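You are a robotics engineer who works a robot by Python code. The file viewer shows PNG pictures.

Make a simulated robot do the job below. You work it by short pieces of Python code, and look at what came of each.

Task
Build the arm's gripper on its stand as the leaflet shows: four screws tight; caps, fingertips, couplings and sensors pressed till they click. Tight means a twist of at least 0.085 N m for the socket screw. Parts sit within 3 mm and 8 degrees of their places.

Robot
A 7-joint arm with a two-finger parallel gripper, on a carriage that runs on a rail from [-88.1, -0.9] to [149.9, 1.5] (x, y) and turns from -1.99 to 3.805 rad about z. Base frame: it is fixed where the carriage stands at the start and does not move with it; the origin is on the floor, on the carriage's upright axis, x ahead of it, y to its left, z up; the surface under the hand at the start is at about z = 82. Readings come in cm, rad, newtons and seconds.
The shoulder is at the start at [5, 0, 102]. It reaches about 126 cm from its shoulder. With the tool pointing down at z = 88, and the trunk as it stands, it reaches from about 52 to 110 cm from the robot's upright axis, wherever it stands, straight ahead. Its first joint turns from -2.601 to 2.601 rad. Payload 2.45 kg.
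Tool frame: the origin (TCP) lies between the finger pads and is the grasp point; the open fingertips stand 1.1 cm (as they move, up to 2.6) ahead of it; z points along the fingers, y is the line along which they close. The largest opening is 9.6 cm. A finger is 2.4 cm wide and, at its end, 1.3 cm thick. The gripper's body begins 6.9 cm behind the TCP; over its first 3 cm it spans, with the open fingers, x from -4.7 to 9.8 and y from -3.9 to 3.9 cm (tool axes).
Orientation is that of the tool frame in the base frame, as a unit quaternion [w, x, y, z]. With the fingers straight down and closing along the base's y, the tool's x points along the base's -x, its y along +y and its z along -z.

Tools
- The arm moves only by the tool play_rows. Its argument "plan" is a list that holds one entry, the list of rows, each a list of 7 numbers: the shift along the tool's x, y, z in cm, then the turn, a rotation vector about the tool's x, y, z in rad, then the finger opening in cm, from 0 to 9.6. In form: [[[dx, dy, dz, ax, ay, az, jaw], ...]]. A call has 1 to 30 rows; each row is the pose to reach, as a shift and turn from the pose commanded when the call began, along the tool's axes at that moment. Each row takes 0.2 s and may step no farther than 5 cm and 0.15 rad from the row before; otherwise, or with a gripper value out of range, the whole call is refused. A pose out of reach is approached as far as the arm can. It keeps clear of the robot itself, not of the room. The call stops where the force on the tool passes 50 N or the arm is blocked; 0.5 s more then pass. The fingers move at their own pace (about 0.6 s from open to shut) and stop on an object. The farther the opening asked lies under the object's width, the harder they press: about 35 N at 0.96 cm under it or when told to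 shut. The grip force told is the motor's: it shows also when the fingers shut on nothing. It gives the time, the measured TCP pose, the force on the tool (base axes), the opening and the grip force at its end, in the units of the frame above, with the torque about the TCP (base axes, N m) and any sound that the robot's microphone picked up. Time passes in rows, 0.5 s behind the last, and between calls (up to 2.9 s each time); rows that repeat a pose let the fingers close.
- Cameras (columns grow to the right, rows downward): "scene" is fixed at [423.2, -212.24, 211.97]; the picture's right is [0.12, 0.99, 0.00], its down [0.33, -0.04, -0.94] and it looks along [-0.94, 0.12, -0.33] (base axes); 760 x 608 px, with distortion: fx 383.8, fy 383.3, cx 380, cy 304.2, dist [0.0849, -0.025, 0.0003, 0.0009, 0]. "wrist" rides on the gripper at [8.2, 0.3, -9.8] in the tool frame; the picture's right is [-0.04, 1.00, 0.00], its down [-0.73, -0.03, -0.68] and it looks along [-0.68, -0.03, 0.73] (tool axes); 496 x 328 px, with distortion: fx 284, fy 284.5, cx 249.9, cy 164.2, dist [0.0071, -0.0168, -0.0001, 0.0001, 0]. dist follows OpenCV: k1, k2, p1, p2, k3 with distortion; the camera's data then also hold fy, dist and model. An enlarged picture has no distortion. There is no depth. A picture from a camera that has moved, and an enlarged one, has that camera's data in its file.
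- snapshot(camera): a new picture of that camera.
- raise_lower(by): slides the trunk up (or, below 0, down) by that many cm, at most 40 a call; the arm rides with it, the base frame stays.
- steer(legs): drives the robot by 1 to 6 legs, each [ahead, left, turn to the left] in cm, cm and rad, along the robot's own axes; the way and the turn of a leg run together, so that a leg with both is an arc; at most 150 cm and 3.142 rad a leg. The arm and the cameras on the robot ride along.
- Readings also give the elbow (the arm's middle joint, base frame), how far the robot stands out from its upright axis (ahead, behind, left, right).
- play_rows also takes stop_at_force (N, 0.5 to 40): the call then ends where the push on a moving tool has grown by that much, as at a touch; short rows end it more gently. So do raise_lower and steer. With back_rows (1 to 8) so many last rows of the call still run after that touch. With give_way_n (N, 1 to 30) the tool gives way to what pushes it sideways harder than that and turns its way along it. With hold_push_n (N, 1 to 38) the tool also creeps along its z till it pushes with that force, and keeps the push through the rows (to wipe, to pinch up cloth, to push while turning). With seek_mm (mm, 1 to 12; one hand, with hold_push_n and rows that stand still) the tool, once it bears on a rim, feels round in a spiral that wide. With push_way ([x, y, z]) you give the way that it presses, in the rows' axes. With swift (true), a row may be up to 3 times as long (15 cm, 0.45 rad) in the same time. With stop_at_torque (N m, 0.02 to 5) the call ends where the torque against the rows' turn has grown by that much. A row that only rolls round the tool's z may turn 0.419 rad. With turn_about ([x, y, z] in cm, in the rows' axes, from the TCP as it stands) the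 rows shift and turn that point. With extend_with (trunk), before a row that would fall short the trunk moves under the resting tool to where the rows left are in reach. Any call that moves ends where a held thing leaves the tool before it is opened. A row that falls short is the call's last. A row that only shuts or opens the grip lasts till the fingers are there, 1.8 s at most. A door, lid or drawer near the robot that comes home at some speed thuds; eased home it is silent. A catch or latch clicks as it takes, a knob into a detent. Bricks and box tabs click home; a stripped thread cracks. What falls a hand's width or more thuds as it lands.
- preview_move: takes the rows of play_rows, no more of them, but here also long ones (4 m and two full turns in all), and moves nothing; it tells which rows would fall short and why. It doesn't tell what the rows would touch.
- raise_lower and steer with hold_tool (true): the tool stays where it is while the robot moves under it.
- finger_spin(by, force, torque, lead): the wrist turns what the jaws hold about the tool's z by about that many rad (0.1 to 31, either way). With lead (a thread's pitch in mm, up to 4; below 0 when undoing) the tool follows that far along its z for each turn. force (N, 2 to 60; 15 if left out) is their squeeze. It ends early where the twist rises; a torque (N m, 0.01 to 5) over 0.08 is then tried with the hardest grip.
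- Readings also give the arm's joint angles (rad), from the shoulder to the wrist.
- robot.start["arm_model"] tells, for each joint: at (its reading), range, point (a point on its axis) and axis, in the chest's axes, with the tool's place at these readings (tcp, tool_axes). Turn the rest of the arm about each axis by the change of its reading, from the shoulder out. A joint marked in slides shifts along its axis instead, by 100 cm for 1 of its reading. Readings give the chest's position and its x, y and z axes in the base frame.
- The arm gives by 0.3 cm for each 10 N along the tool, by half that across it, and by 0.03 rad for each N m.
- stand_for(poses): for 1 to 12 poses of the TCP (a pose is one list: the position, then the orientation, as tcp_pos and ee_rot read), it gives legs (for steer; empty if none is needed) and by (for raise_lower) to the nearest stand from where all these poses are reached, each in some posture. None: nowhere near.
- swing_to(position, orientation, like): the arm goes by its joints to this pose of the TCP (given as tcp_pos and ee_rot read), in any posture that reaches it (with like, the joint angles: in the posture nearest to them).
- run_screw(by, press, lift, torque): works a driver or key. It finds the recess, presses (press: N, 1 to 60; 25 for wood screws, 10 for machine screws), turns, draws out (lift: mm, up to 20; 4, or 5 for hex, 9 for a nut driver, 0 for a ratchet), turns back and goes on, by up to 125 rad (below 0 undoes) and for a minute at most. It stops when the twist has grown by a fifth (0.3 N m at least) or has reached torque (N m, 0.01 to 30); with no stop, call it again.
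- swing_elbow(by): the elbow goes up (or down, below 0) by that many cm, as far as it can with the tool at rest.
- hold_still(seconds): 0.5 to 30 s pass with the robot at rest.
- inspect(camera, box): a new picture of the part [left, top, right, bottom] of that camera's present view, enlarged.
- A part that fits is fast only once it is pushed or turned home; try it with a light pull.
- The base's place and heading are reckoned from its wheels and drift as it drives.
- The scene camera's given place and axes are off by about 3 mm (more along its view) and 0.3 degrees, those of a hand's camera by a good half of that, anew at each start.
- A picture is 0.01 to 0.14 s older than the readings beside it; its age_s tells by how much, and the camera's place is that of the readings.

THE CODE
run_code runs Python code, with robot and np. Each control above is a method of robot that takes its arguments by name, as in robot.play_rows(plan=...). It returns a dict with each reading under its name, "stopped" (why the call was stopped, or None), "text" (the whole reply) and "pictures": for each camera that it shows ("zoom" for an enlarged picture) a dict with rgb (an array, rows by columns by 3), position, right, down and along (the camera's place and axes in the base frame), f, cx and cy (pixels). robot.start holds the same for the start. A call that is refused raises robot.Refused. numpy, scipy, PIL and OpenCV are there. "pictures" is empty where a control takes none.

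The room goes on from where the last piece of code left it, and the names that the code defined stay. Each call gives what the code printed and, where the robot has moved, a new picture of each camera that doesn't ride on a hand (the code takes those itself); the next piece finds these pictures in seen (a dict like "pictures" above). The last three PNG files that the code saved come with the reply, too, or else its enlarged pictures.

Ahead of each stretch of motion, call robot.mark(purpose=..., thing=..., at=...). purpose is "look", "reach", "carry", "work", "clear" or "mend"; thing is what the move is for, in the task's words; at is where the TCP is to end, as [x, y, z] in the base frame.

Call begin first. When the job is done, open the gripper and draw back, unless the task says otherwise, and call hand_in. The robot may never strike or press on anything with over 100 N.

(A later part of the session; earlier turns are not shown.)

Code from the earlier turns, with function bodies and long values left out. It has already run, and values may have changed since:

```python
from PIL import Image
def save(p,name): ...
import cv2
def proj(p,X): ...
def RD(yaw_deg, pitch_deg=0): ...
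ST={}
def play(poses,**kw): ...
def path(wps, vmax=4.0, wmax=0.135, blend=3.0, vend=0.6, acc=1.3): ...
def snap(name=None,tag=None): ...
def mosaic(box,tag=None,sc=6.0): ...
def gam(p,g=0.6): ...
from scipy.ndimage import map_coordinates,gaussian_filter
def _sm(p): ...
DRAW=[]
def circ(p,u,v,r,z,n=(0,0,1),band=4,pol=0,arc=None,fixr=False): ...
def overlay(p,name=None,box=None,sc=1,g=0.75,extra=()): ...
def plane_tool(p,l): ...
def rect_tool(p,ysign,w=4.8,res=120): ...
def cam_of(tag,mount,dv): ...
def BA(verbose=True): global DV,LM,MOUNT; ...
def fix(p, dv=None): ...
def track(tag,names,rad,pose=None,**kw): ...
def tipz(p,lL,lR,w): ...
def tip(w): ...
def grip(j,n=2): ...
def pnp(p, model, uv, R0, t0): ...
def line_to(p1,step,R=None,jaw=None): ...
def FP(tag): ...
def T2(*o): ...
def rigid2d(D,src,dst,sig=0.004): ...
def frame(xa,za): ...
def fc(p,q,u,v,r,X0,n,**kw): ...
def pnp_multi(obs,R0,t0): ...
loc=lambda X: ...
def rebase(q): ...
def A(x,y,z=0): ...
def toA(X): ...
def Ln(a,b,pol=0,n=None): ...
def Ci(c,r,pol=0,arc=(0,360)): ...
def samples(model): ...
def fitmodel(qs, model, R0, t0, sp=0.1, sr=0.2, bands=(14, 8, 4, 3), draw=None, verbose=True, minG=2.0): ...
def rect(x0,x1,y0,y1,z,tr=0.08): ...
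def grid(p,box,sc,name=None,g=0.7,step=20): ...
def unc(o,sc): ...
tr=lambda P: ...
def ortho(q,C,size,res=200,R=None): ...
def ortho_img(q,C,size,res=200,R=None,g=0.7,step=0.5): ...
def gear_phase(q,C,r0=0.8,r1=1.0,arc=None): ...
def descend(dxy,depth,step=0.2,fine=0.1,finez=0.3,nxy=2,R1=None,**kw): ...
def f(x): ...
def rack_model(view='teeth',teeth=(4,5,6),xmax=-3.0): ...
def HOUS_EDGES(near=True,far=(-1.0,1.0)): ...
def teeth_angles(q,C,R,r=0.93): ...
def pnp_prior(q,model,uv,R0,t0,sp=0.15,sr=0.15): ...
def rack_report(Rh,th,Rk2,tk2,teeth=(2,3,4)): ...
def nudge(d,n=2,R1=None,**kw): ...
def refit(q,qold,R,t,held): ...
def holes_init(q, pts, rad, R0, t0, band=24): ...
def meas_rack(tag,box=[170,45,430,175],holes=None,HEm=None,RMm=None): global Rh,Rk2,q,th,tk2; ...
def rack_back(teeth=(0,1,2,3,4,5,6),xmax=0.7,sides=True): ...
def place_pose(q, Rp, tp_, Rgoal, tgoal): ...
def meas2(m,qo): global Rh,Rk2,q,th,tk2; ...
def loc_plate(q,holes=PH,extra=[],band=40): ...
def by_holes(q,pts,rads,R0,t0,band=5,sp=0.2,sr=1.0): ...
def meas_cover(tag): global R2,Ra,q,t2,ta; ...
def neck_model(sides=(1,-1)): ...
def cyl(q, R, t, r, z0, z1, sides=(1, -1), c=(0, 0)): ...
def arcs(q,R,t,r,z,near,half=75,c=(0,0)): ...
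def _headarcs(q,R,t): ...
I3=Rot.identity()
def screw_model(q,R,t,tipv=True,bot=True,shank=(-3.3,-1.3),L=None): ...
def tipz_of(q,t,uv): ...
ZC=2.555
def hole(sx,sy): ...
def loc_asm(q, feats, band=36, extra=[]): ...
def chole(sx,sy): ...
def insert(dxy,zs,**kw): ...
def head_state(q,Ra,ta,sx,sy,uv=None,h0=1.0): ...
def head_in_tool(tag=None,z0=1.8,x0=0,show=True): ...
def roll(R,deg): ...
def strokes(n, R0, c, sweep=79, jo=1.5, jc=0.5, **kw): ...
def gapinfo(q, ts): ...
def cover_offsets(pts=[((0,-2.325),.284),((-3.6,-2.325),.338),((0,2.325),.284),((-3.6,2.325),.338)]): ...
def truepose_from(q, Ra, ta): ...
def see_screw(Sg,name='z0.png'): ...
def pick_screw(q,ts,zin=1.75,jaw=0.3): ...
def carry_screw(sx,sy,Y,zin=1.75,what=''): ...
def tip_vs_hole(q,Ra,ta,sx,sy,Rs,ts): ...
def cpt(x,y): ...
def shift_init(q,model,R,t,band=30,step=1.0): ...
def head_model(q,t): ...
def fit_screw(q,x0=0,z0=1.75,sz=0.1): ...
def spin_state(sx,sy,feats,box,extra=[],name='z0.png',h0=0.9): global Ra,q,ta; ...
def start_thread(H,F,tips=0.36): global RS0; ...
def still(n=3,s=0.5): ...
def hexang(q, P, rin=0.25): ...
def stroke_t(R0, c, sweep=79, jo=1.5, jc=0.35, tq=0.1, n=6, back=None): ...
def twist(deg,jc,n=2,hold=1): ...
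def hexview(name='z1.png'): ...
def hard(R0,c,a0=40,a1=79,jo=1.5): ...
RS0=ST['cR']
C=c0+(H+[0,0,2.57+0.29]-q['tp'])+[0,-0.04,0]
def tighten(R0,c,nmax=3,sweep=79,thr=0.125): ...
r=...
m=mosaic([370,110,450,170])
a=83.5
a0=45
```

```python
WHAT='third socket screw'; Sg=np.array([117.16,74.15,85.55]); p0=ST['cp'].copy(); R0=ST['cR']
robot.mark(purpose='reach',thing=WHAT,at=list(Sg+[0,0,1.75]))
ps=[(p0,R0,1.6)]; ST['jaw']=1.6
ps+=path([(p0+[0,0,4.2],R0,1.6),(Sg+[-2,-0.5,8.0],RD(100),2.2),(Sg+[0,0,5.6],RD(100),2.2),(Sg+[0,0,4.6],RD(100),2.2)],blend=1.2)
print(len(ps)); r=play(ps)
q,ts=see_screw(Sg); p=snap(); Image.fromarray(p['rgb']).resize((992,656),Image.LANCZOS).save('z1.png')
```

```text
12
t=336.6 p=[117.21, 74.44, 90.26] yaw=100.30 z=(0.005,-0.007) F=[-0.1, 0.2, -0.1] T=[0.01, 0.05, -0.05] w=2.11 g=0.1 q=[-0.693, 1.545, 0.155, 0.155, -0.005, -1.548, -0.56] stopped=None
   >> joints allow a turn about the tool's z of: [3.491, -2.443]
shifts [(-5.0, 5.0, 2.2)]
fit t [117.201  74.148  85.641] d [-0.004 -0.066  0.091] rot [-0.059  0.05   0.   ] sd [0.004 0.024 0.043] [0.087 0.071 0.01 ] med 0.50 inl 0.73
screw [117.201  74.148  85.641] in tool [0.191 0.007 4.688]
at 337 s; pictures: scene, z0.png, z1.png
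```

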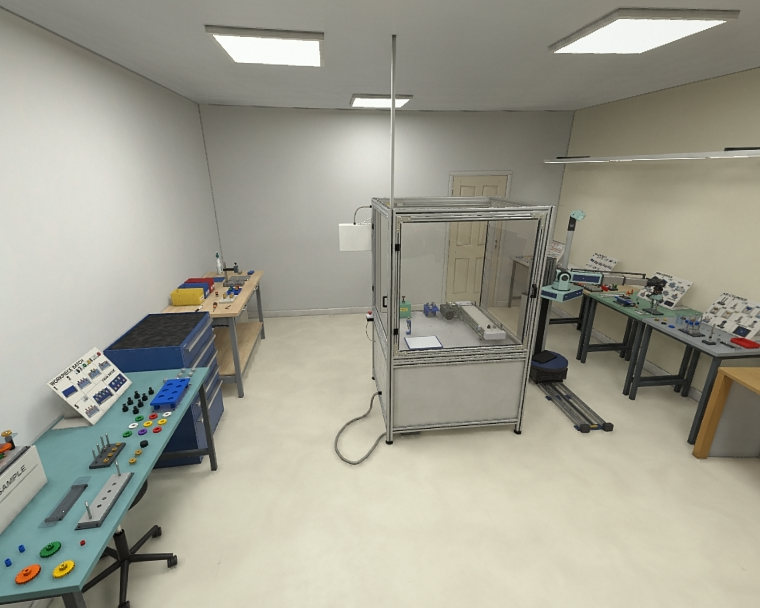

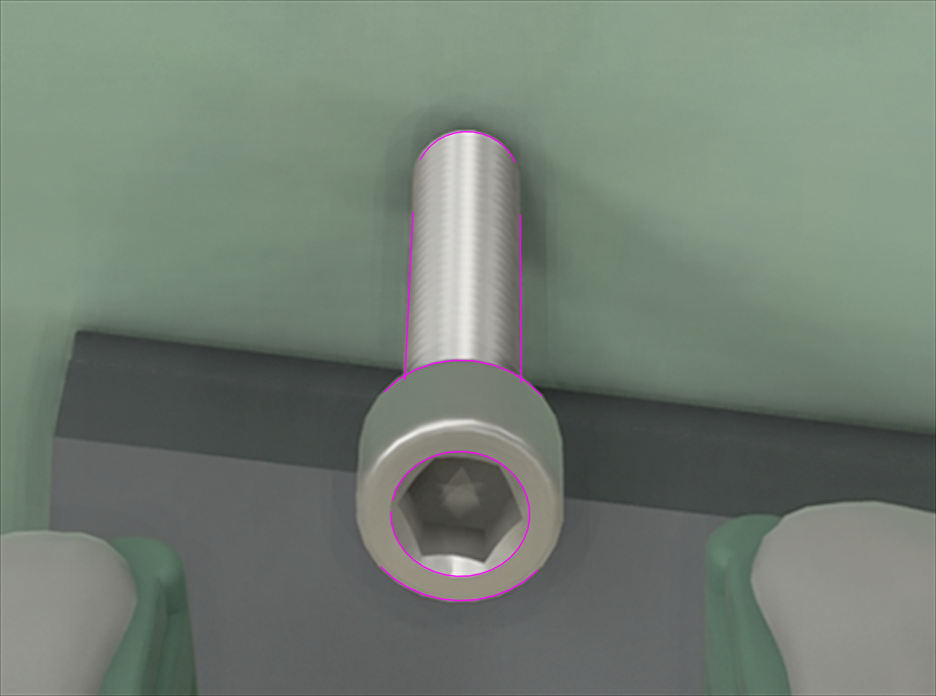

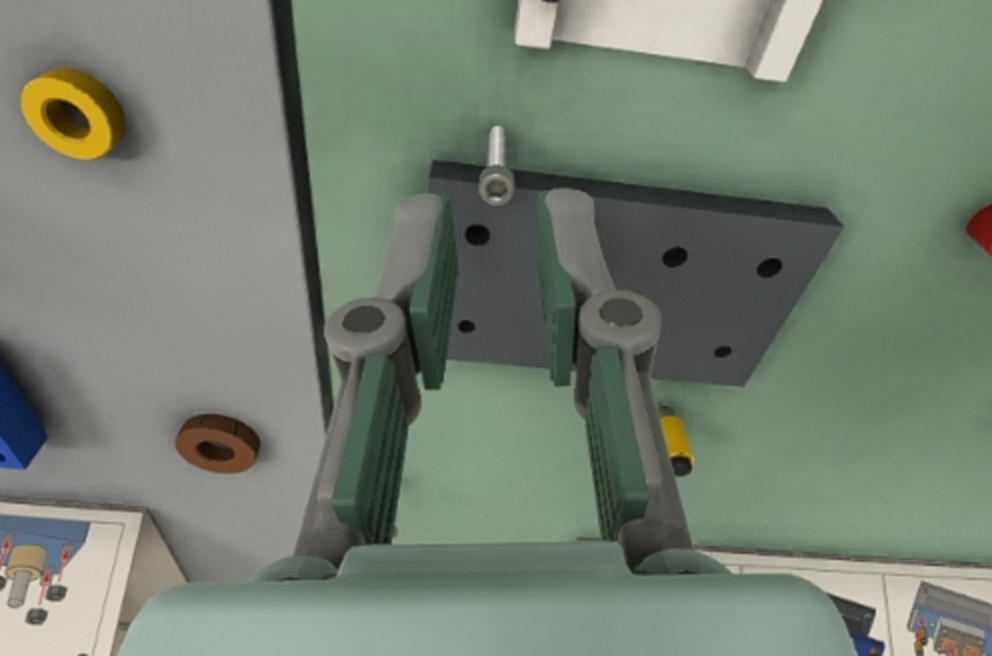

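```python
r=pick_screw(q,ts)
if 0.7<r['gripper_width']<1.2:
    r=carry_screw(1,1,107,what=WHAT)
    m=mosaic([130,0,400,175]); q=fix(m); DRAW.clear(); overlay(q,'z0.png',sc=0.9)
```

```text
t=338.3 p=[117.25, 74.13, 87.35] yaw=100.30 z=(0.005,-0.004) F=[0.3, 1.0, 0.7] T=[-0.02, -0.02, -0.02] w=0.94 g=21.6 q=[-0.691, 1.508, 0.154, 0.154, -0.005, -1.51, -0.562] stopped=None
   >> mean force: [0.17, -0.06, 0.14] | joints allow a turn about the tool's z of: [3.491, -2.443]
t=341.3 p=[91.31, 72.46, 95.48] yaw=107.41 z=(0.006,0.001) F=[0.5, 0.2, -0.7] T=[0.0, 0.01, -0.01] w=0.94 g=21.9 q=[-1.035, 1.618, 0.117, 0.117, -0.005, -1.618, -0.342] stopped=None
   >> joints allow a turn about the tool's z of: [3.316, -2.618]
at 341 s; pictures: scene, z0.png
```

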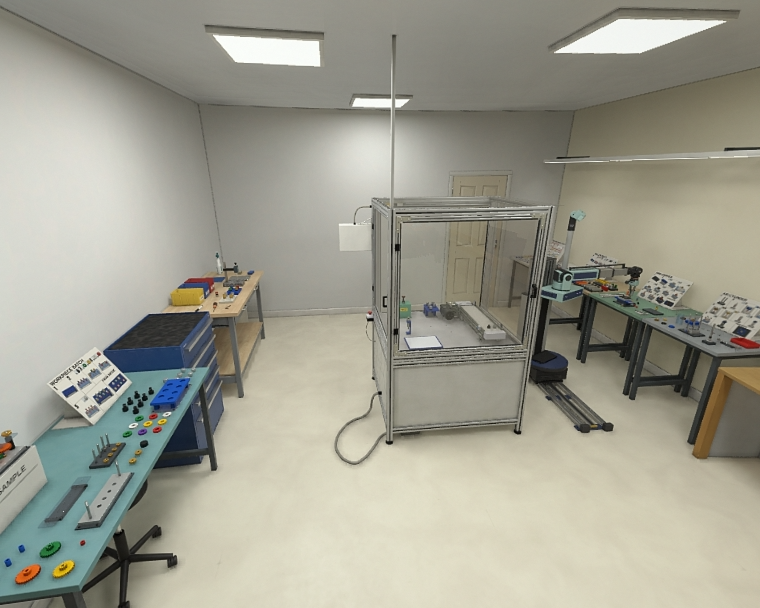

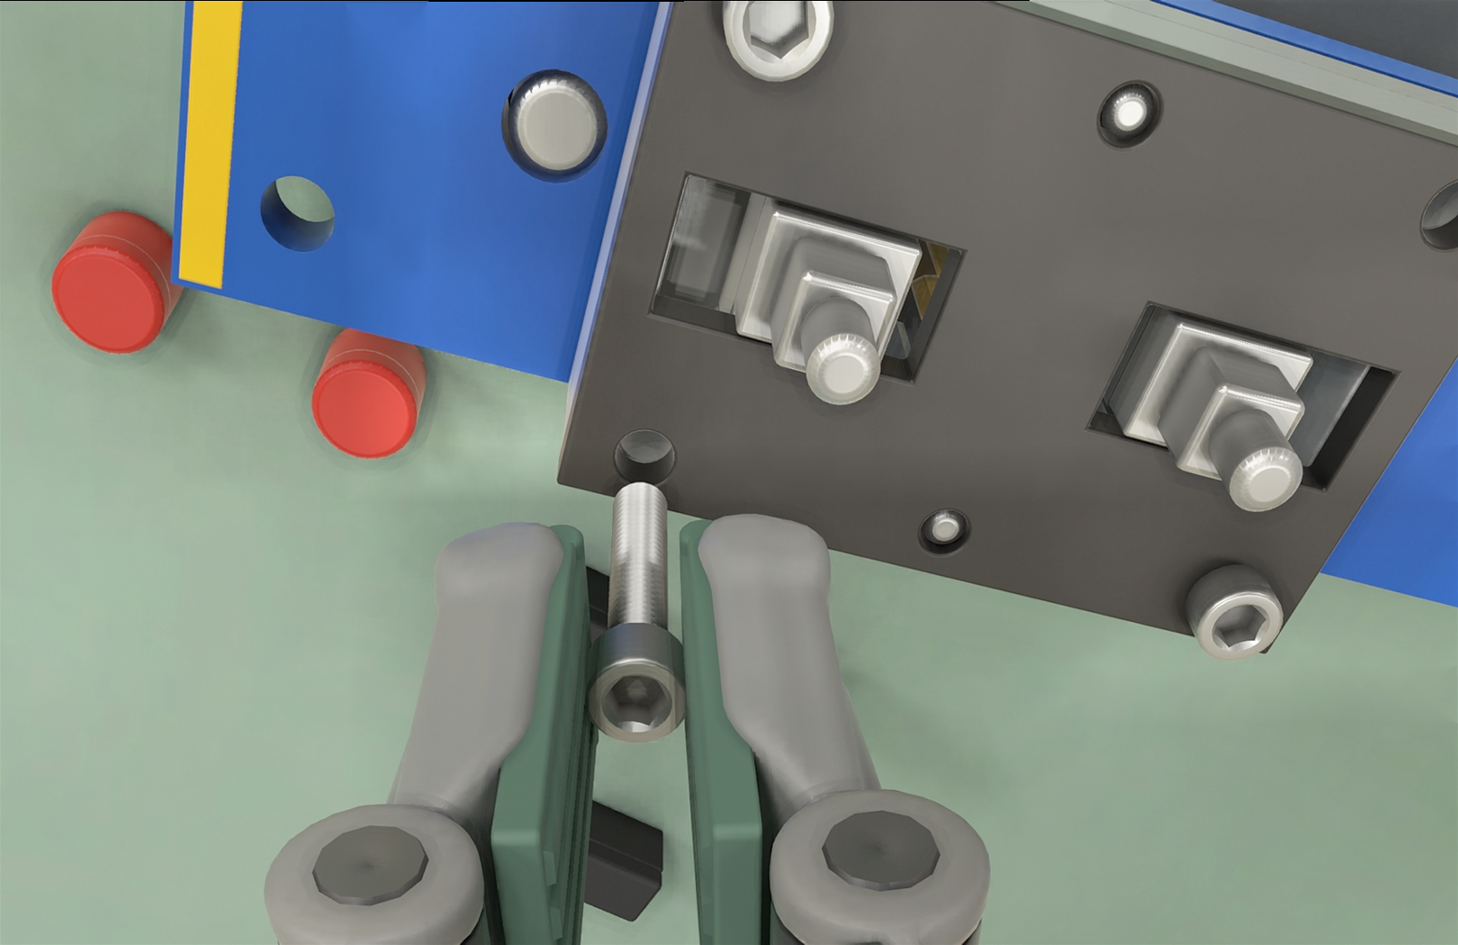

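```python
DRAW.clear()
FE3=dict(feats=[((7.985,1.697,0),.424),(cpt(0,-2.325),.284),(cpt(0,2.325),.284)],box=[130,0,400,175],extra=[Ln([8.83,-0.4,0],[8.83,2.6,0]),Ln([5.0,2.893,0],[9.0,2.893,0]),Ln([9.333,-0.4,0],[9.333,2.6,0])])
Ra,ta=loc_asm(q,FE3['feats'],extra=FE3['extra'])
Rs,ts=fit_screw(q)
dt,dh=tip_vs_hole(q,Ra,ta,1,1,Rs,ts)
def posts(q,Ra,ta,xs=(2.2,-2.15),band=14):
    out=[]
    for x in xs:
        W=ta+Ra.apply([x,0.03,3.62]); Rr,tr=fitmodel(q,[e for e in rect(-.457,.457,-.457,.457,0)],Ra,shift_init(q,rect(-.457,.457,-.457,.457,0),Ra,W,band=band),[0.2,0.2,0.02],0.3,bands=(4,3),verbose=False); out.append(Ra.inv().apply(tr-ta))
    print('necks',np.round(out,3).tolist()); return out
posts(q,Ra,ta)
overlay(q,'z0.png',sc=0.9)
```

```text
shifts [(-12.0, 3.0, 2.2), (-18.0, 9.0, 2.6), (-15.0, 6.0, 2.4)]
fit t [87.788 69.908 86.787] d [-0.041  0.029 -0.064] rot [ 0.081  0.054 -0.007] sd [0.002 0.007 0.014] [0.082 0.081 0.047] med 0.40 inl 0.75
asm shift [ 0.075  0.132 -0.07 ]
fit t [91.402 72.474 93.766] d [ 0.012 -0.043  0.06 ] rot [ 0.456  0.13  -0.   ] sd [0.009 0.03  0.043] [0.173 0.101 0.01 ] med 0.45 inl 0.93
head in tool [-0.046 -0.007  1.656]
hole off [ 0.023 -0.017  0.   ] tip-hole [-0.007  0.205  0.741] head-hole [-0.001  0.188  4.431] tilt [0.264 0.08  0.   ]
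necks [[2.206, 0.016, 3.618], [-2.156, -0.004, 3.618]]
at 341 s; pictures: z0.png
```

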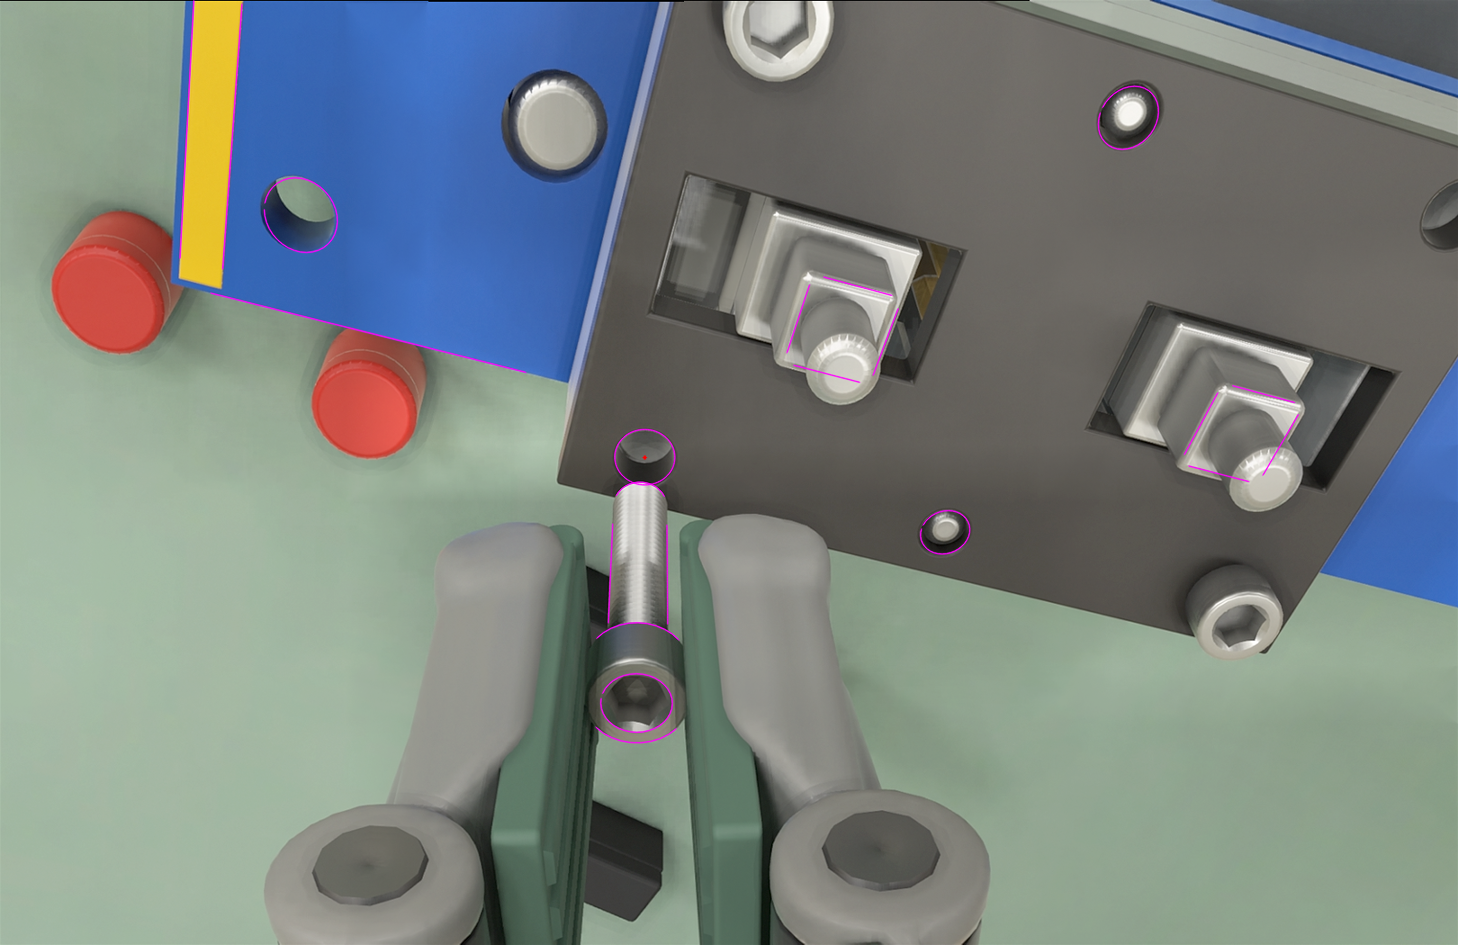

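```python
r=nudge([0.005,-0.25,-0.42],n=2)
qo=q; m=mosaic([130,0,400,175]); q=fix(m); DRAW.clear()
Ra,ta=loc_asm(q,FE3['feats'],extra=FE3['extra'])
Rs,ts=fit_screw(q,z0=1.7)
dt,dh=tip_vs_hole(q,Ra,ta,1,1,Rs,ts)
overlay(q,'z0.png',box=[500,380,940,880],sc=2)
```

```text
t=342.2 p=[91.38, 72.2, 95.01] yaw=107.41 z=(0.004,0.002) F=[0.4, -0.6, -0.1] T=[-0.01, 0.02, 0.03] w=0.94 g=22.1 q=[-1.035, 1.611, 0.115, 0.115, -0.003, -1.611, -0.344] stopped=None
   >> joints allow a turn about the tool's z of: [3.316, -2.618]
shifts [(-14.0, 7.0, 2.2), (-11.0, 11.0, 2.4), (-11.0, 12.0, 2.5)]
fit t [87.782 69.876 86.944] d [-0.042  0.032 -0.078] rot [0.115 0.023 0.029] sd [0.002 0.007 0.013] [0.08  0.08  0.047] med 0.43 inl 0.74
asm shift [0.069 0.1   0.088]
fit t [91.408 72.158 93.495] d [ 0.015 -0.049  0.066] rot [0.293 0.007 0.   ] sd [0.009 0.031 0.043] [0.173 0.107 0.01 ] med 0.45 inl 0.93
head in tool [-0.027 -0.007  1.631]
hole off [ 0.022 -0.013  0.   ] tip-hole [ 0.014 -0.071  0.308] head-hole [ 0.018 -0.102  3.997] tilt [0.486 0.057 0.   ]
at 342 s; pictures: scene, z0.png
```

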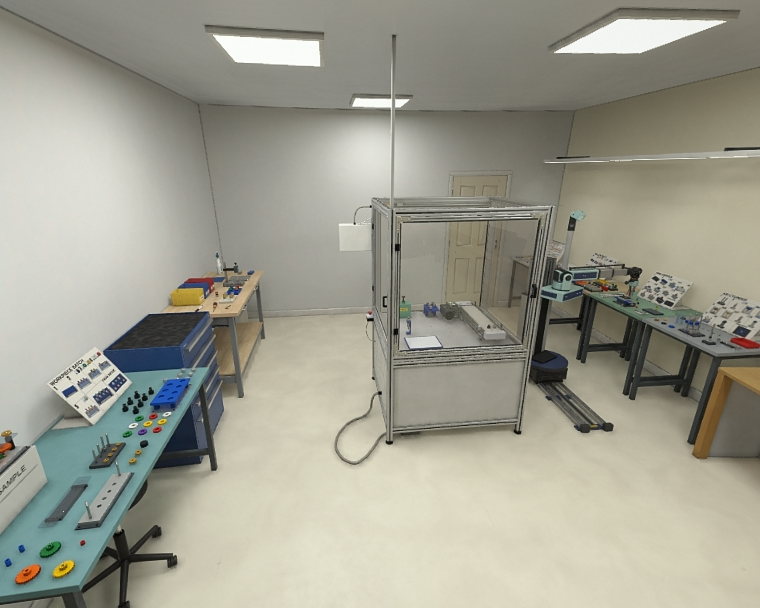

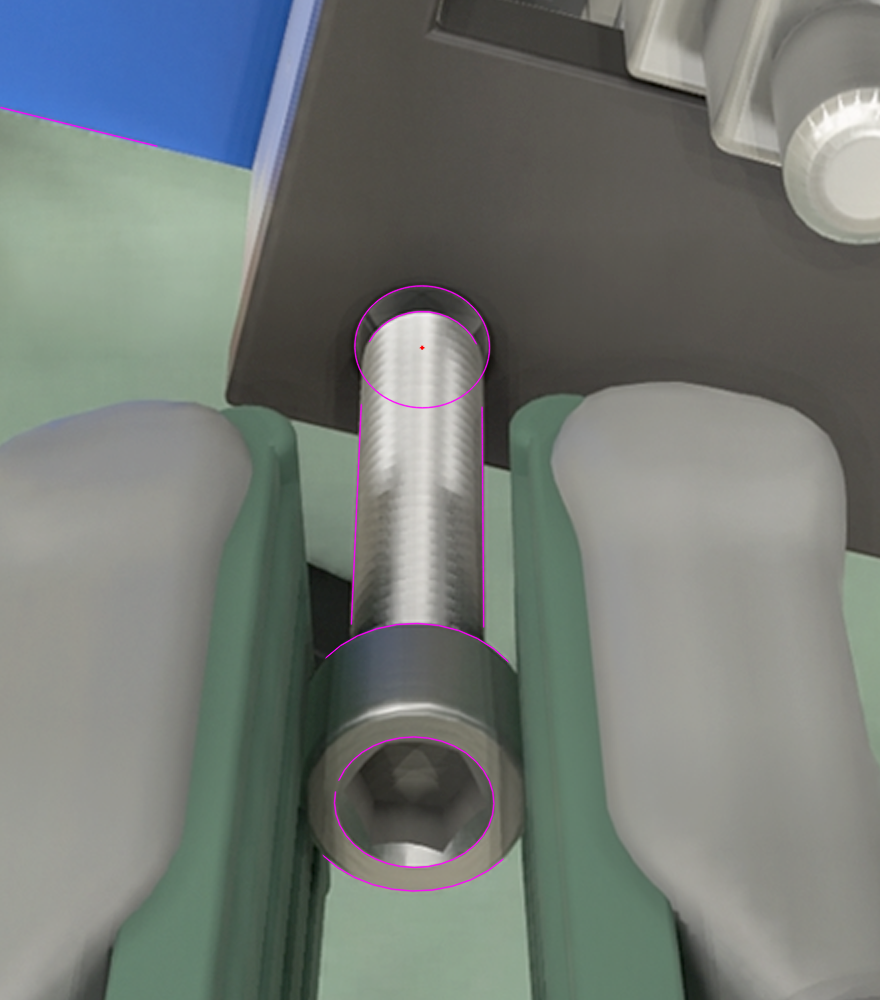

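```python
r=insert([0,0],[0.1,0.24,0.4,0.6,0.85,1.2,1.65,2.1,2.45,2.68,2.82,2.94,3.05,3.15],stop_at_force=4)
F3=r['force']
P,H=spin_state(1,1,h0=1.15,**FE3)
```

```text
t=345.5 p=[91.35, 72.19, 92.25] yaw=107.41 z=(0.004,-0.001) F=[-0.4, -1.3, 0.8] T=[-0.03, -0.01, -0.01] w=0.94 g=21.8 q=[-1.035, 1.573, 0.115, 0.115, -0.003, -1.573, -0.344] stopped=stopped in row 14: the force on the tool changed by as much as was asked; the commanded pose now lies on the row's line, as far along as the tool got
   >> joints allow a turn about the tool's z of: [3.316, -2.618] | stopped in row 14: the force on the tool changed by as much as was asked; the commanded pose now lies on the row's line, as far along as the tool got
shifts [(2.0, 7.0, 2.4), (-1.0, 12.0, 2.4), (0.0, 9.0, 2.4)]
fit t [87.652 69.875 86.844] d [-0.033  0.029 -0.041] rot [ 0.067  0.039 -0.079] sd [0.002 0.006 0.011] [0.075 0.073 0.047] med 0.41 inl 0.72
asm shift [-0.061  0.1   -0.013]
head top over cover 1.164 side miss [0.011 0.003] r 0.327 thread axis in tool [-0.09   0.005  1.726] tips over cover 0.32
at 346 s; pictures: scene, z0.png
```

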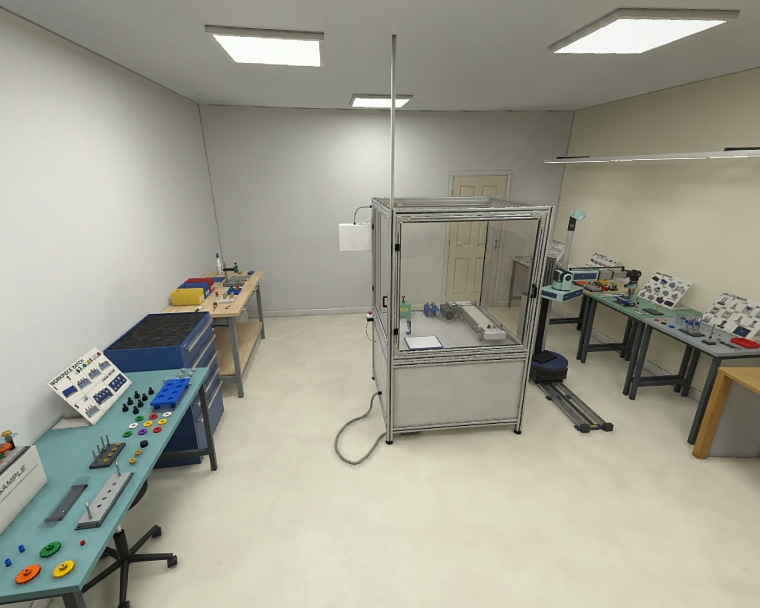

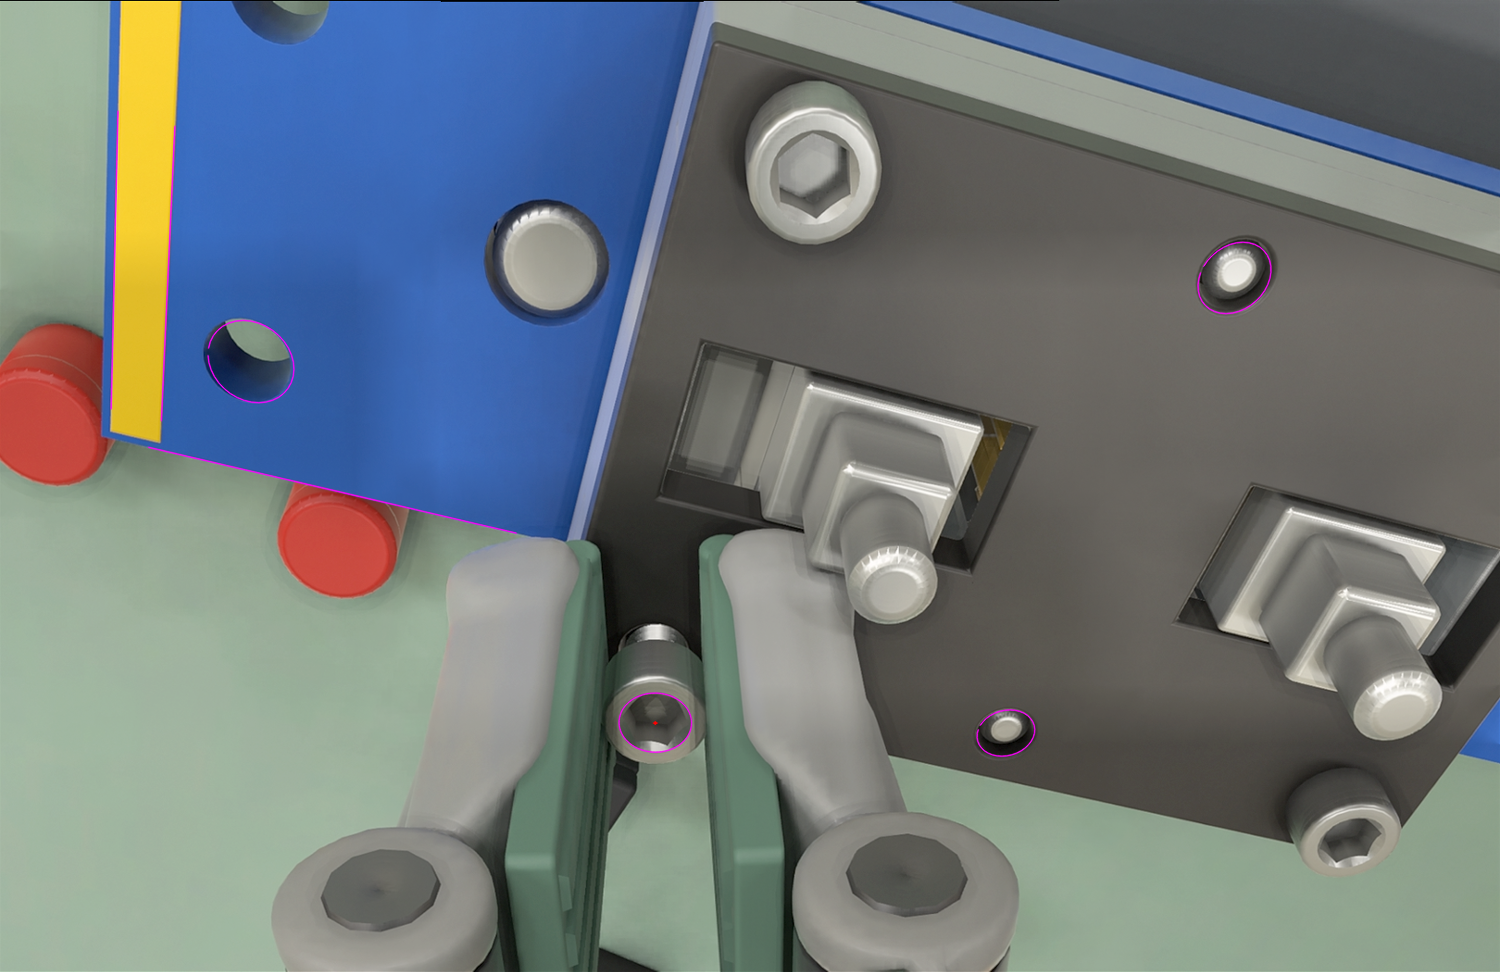

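```python
r=start_thread(H,[0,0,0],tips=0.36); C=ST['cp'].copy()
r=strokes(3,RS0,C)
m=mosaic([100,0,400,175]); q=fix(m); DRAW.clear(); overlay(q,'z0.png',sc=0.8)
```

```text
recentre [-0.025  0.082  0.039]
t=348.4 p=[91.38, 72.22, 92.26] yaw=28.02 z=(-0.001,-0.002) F=[-2.5, 0.3, 2.3] T=[0.0, 0.07, 0.03] w=0.94 g=22.9 q=[-1.033, 1.573, 0.115, 0.115, 0.002, -1.574, 1.04] stopped=None
   >> joints allow a turn about the tool's z of: [1.92, -4.014]
t=357.8 p=[91.31, 72.34, 92.28] yaw=28.49 z=(-0.001,-0.002) F=[-5.8, 0.0, 1.8] T=[-0.02, 0.07, -0.01] w=0.94 g=23.8 q=[-1.033, 1.571, 0.115, 0.115, 0.003, -1.574, 1.033] stopped=None
   >> joints allow a turn about the tool's z of: [1.92, -4.014]
at 358 s; pictures: scene, z0.png
```

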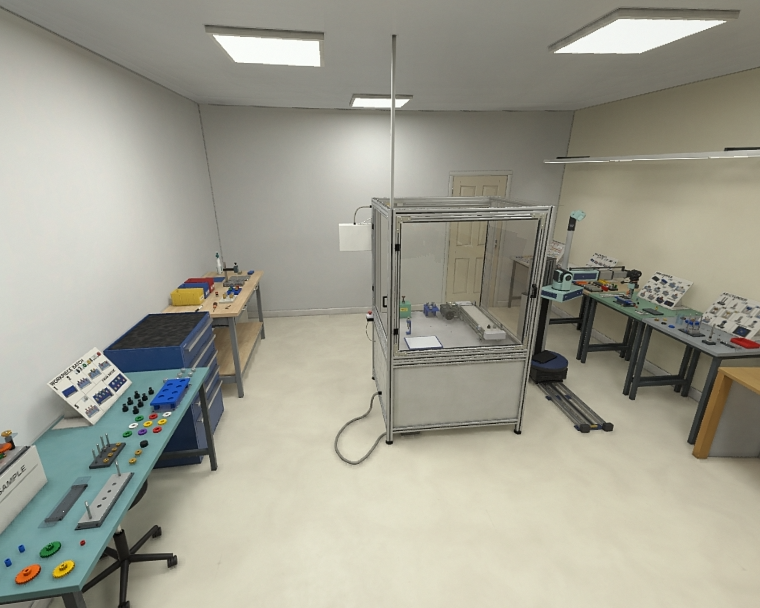

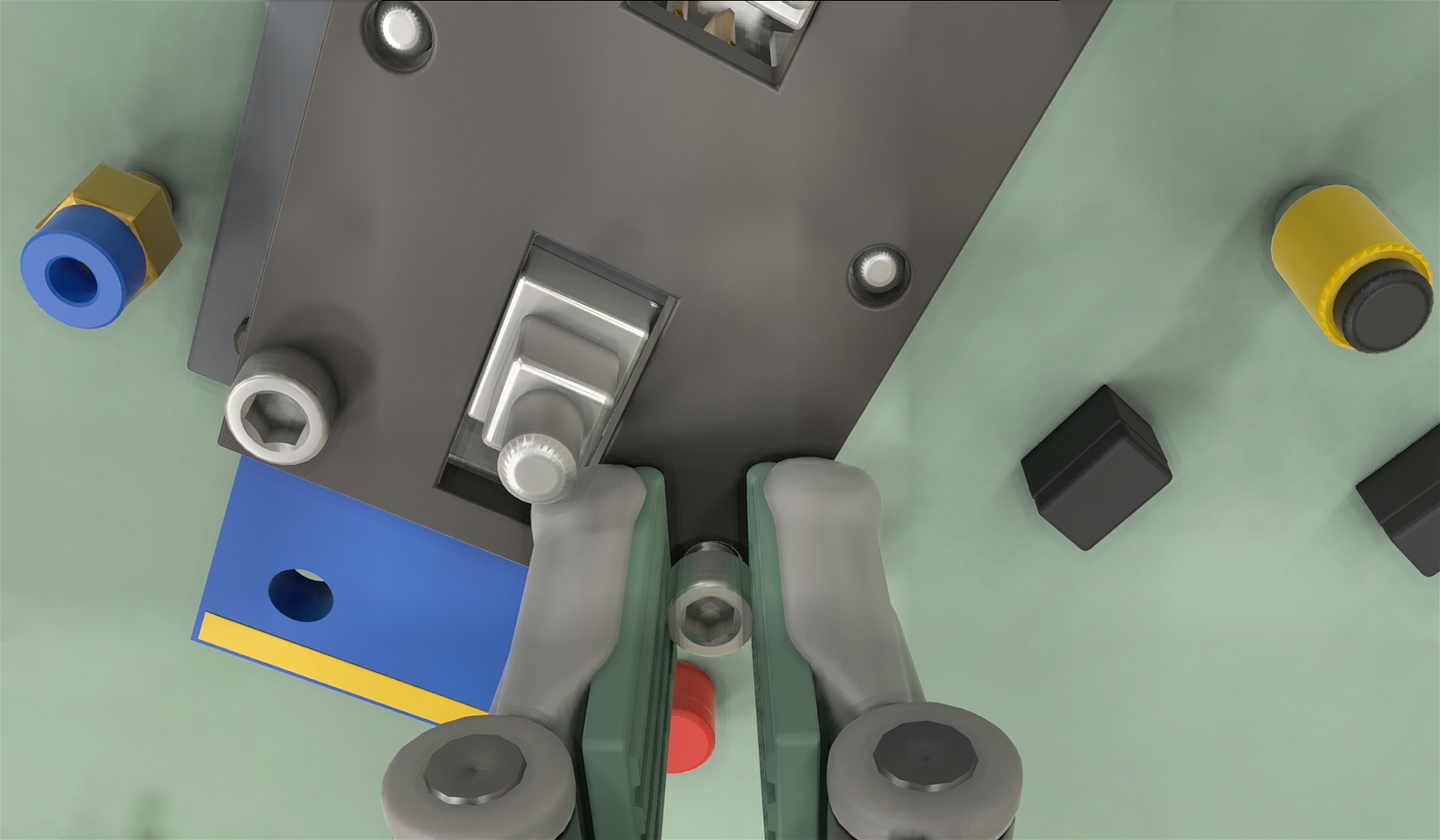

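```python
FE3b=dict(feats=[((7.985,-1.697,0),.424),(cpt(0,-2.325),.284),(cpt(0,2.325),.284)],box=[130,0,350,160],extra=[Ln([-1.5,2.935,ZC],[3.0,2.935,ZC]),Ln([-0.2,-2.85,ZC],[2.6,-2.85,ZC]),Ln([9.333,-2.5,0],[9.333,0.5,0])])
P,H=spin_state(1,1,h0=1.08,**FE3b)
```

```text
shifts [(-7.0, 3.0, 3.6), (-7.0, 16.0, 2.1), (-8.0, 10.0, 1.9)]
fit t [87.824 69.752 86.84 ] d [ 0.028  0.002 -0.028] rot [ 0.022  0.076 -0.102] sd [0.004 0.003 0.007] [0.076 0.034 0.033] med 0.32 inl 0.81
asm shift [ 0.111 -0.024 -0.017]
head top over cover 1.072 side miss [-0.01  0.02] r 0.317 thread axis in tool [-0.065 -0.023  1.733] tips over cover 0.24
at 358 s; pictures: z0.png
```

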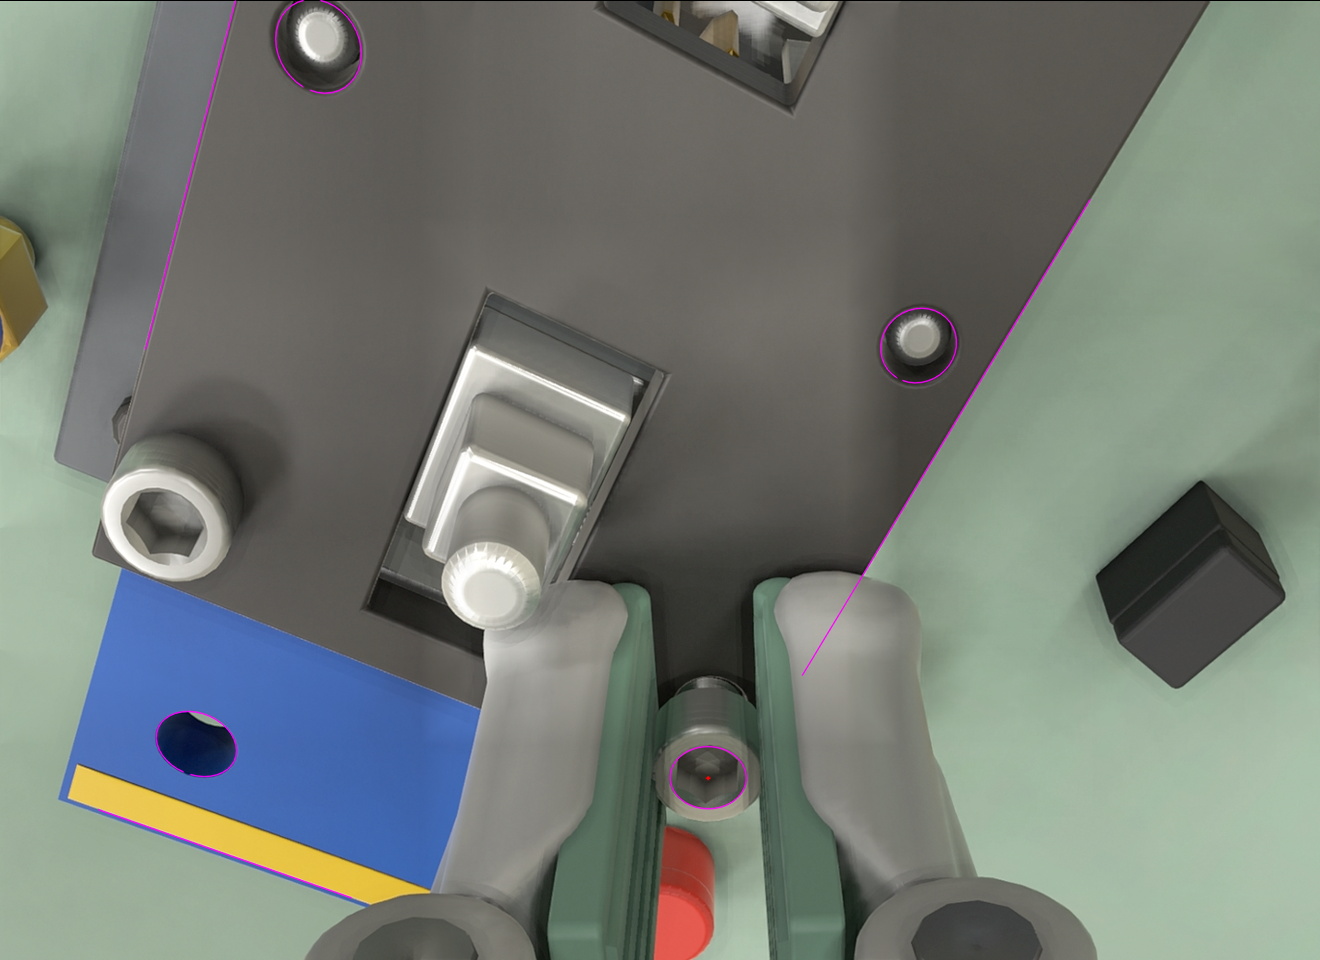

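```python
C=C+[-0.02,0,0.04]
for k in range(5):
    r=strokes(3,RS0,C)
    if r['stopped'] or np.linalg.norm(r['force'])>12: break
P,H=spin_state(1,1,h0=0.75,**FE3b)
```

```text
t=367.7 p=[91.36, 72.36, 92.28] yaw=28.60 z=(-0.002,-0.000) F=[-1.3, 0.5, 1.6] T=[-0.03, 0.03, -0.02] w=0.94 g=16.8 q=[-1.033, 1.571, 0.115, 0.115, 0.002, -1.574, 1.031] stopped=None
   >> joints allow a turn about the tool's z of: [1.92, -4.014]
t=377.0 p=[91.25, 72.21, 92.11] yaw=28.71 z=(0.000,0.000) F=[0.5, 0.9, 0.2] T=[-0.04, 0.02, 0.12] w=0.99 g=17.3 q=[-1.035, 1.571, 0.115, 0.115, 0.0, -1.571, 1.03] stopped=None
   >> joints allow a turn about the tool's z of: [1.92, -4.014]
t=386.2 p=[91.27, 72.22, 92.12] yaw=28.35 z=(-0.000,0.002) F=[-1.2, 0.6, -0.2] T=[-0.01, 0.02, 0.03] w=0.96 g=22.6 q=[-1.033, 1.571, 0.115, 0.115, 0.002, -1.569, 1.035] stopped=None
   >> joints allow a turn about the tool's z of: [1.92, -4.014]
t=395.5 p=[91.24, 72.21, 92.13] yaw=28.49 z=(0.001,0.002) F=[-0.2, -0.3, -0.3] T=[0.01, -0.01, 0.01] w=1.0 g=15.8 q=[-1.035, 1.571, 0.115, 0.115, -0.002, -1.569, 1.033] stopped=None
   >> joints allow a turn about the tool's z of: [1.92, -4.014]
t=404.9 p=[91.21, 72.19, 92.16] yaw=28.60 z=(-0.004,-0.001) F=[-2.3, 1.6, 2.8] T=[-0.01, 0.03, 0.0] w=0.94 g=17.4 q=[-1.033, 1.571, 0.115, 0.115, 0.002, -1.571, 1.033] stopped=None
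   >> joints allow a turn about the tool's z of: [1.92, -4.014]
shifts [(-1.0, -3.0, 3.5), (1.0, 3.0, 1.8), (-4.0, 4.0, 1.9)]
fit t [87.746 69.785 86.798] d [-0.009  0.002  0.01 ] rot [ 0.006  0.12  -0.03 ] sd [0.004 0.003 0.006] [0.078 0.036 0.034] med 0.27 inl 0.80
asm shift [ 0.034  0.009 -0.059]
head top over cover 0.736 side miss [-0.015  0.032] r 0.325 thread axis in tool [-0.03  -0.037  2.096] tips over cover 0.26
at 405 s; pictures: scene, z0.png
```

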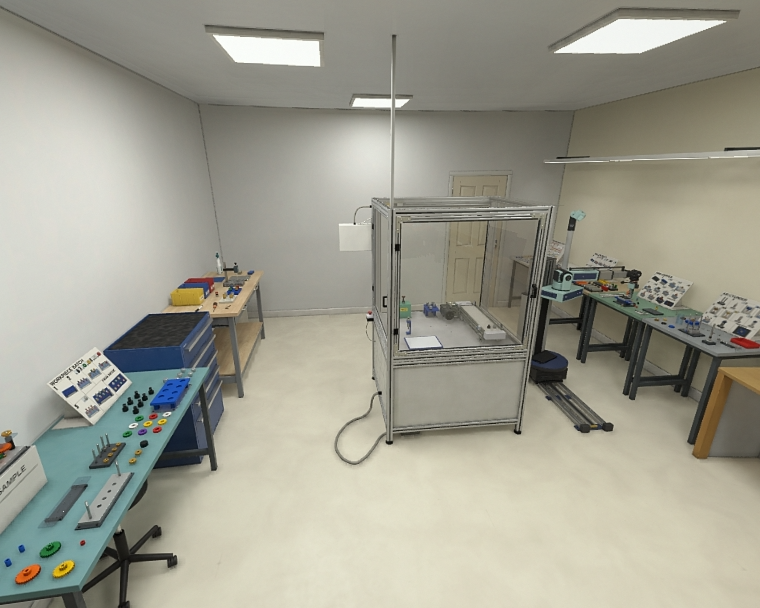

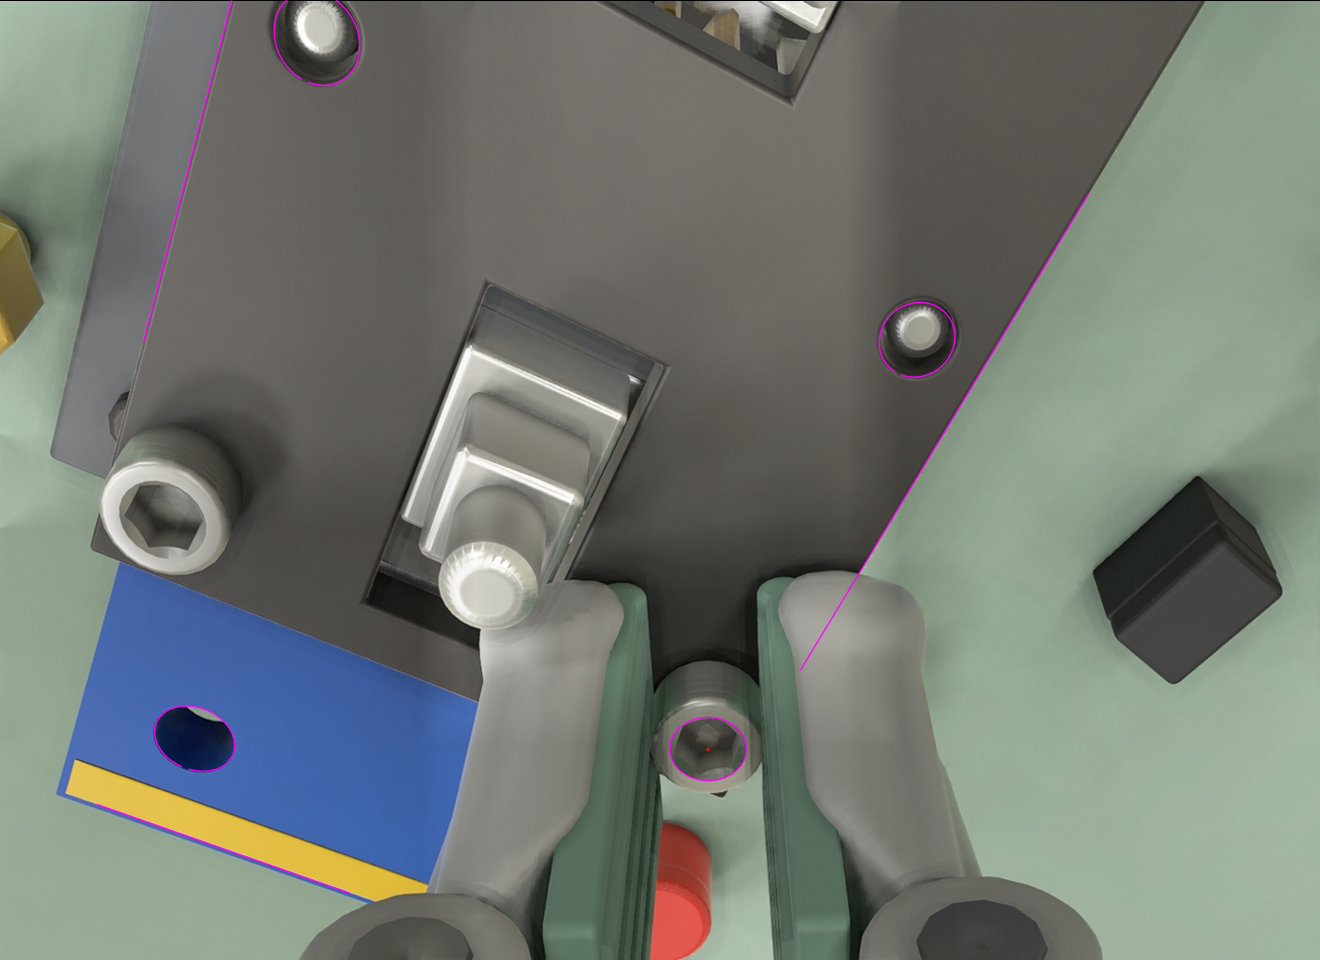

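```python
def hexangle(name=None):
    m=mosaic([222,100,274,144]); qq=fix(m); t0=qq['tp']+qq['tR'].apply([0.0,0,2.2])
    t1=shift_init(qq,head_model(qq,t0),I3,t0,band=22); c=circ(qq,*proj(qq,t1)[0],.325,t0[2],band=3); Cc=c['C']
    g=cv2.GaussianBlur(_sm(qq).mean(-1),(0,0),0.7); gy,gx=np.gradient(g); sc=[]
    for a in range(60):
        V=[Cc+[0.288*np.cos(np.radians(a+60*k)),0.288*np.sin(np.radians(a+60*k)),-0.045] for k in range(7)]; s=0
        for k in range(6):
            Pp=proj(qq,np.linspace(V[k],V[k+1],12)[1:-1]); T=Pp[-1]-Pp[0]; N=np.array([T[1],-T[0]])/np.linalg.norm(T)
            s+=max(np.sqrt(abs((map_coordinates(gx,(Pp+N*o).T[::-1],order=1)*N[0]+map_coordinates(gy,(Pp+N*o).T[::-1],order=1)*N[1]).mean())) for o in(-2,-1,0,1,2))
        sc.append(s)
    a=int(np.argmax(sc))
    if name:
        im=np.asarray(ortho(qq,Cc,1.3,380)).astype('uint8'); Image.fromarray((255*(im/255.)**0.6).astype('uint8')).save(name)
    print('   hex',a); return a
def hardstroke(R0,c,jo=1.5,sweep=79):
    fr=(0.22,0.5,0.78,1.0)
    poses=[(c,roll(R0,sweep),jo)]+[(c,roll(R0,sweep*(1-f)),jo) for f in fr]+[(c,R0,0.0)]+[(c,roll(R0,a*sweep/79),0.0) for a in(17,38,55,64,72,79)]
    r=play(poses); return r['wrist_torque'][2]
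r=strokes(3,RS0,C); a0=hexangle('z0.png')
t=hardstroke(RS0,C); a1=hexangle('z1.png'); print('turned',(a0-a1)%60,t)
```

```text
t=414.4 p=[91.39, 72.21, 92.18] yaw=28.13 z=(0.007,-0.002) F=[0.3, 1.9, 0.1] T=[0.06, 0.0, 0.03] w=1.0 g=15.4 q=[-1.035, 1.571, 0.115, 0.115, -0.005, -1.571, 1.038] stopped=None
   >> joints allow a turn about the tool's z of: [1.92, -4.014]
   hex 34
t=418.2 p=[91.34, 72.17, 92.17] yaw=28.13 z=(0.000,0.000) F=[-4.5, 0.0, 0.9] T=[0.01, -0.03, 0.01] w=0.97 g=34.3 q=[-1.033, 1.571, 0.115, 0.115, 0.002, -1.573, 1.037] stopped=None
   >> joints allow a turn about the tool's z of: [1.92, -4.014]
   hex 12
turned 22 0.01
at 418 s; pictures: scene, z0.png, z1.png
```

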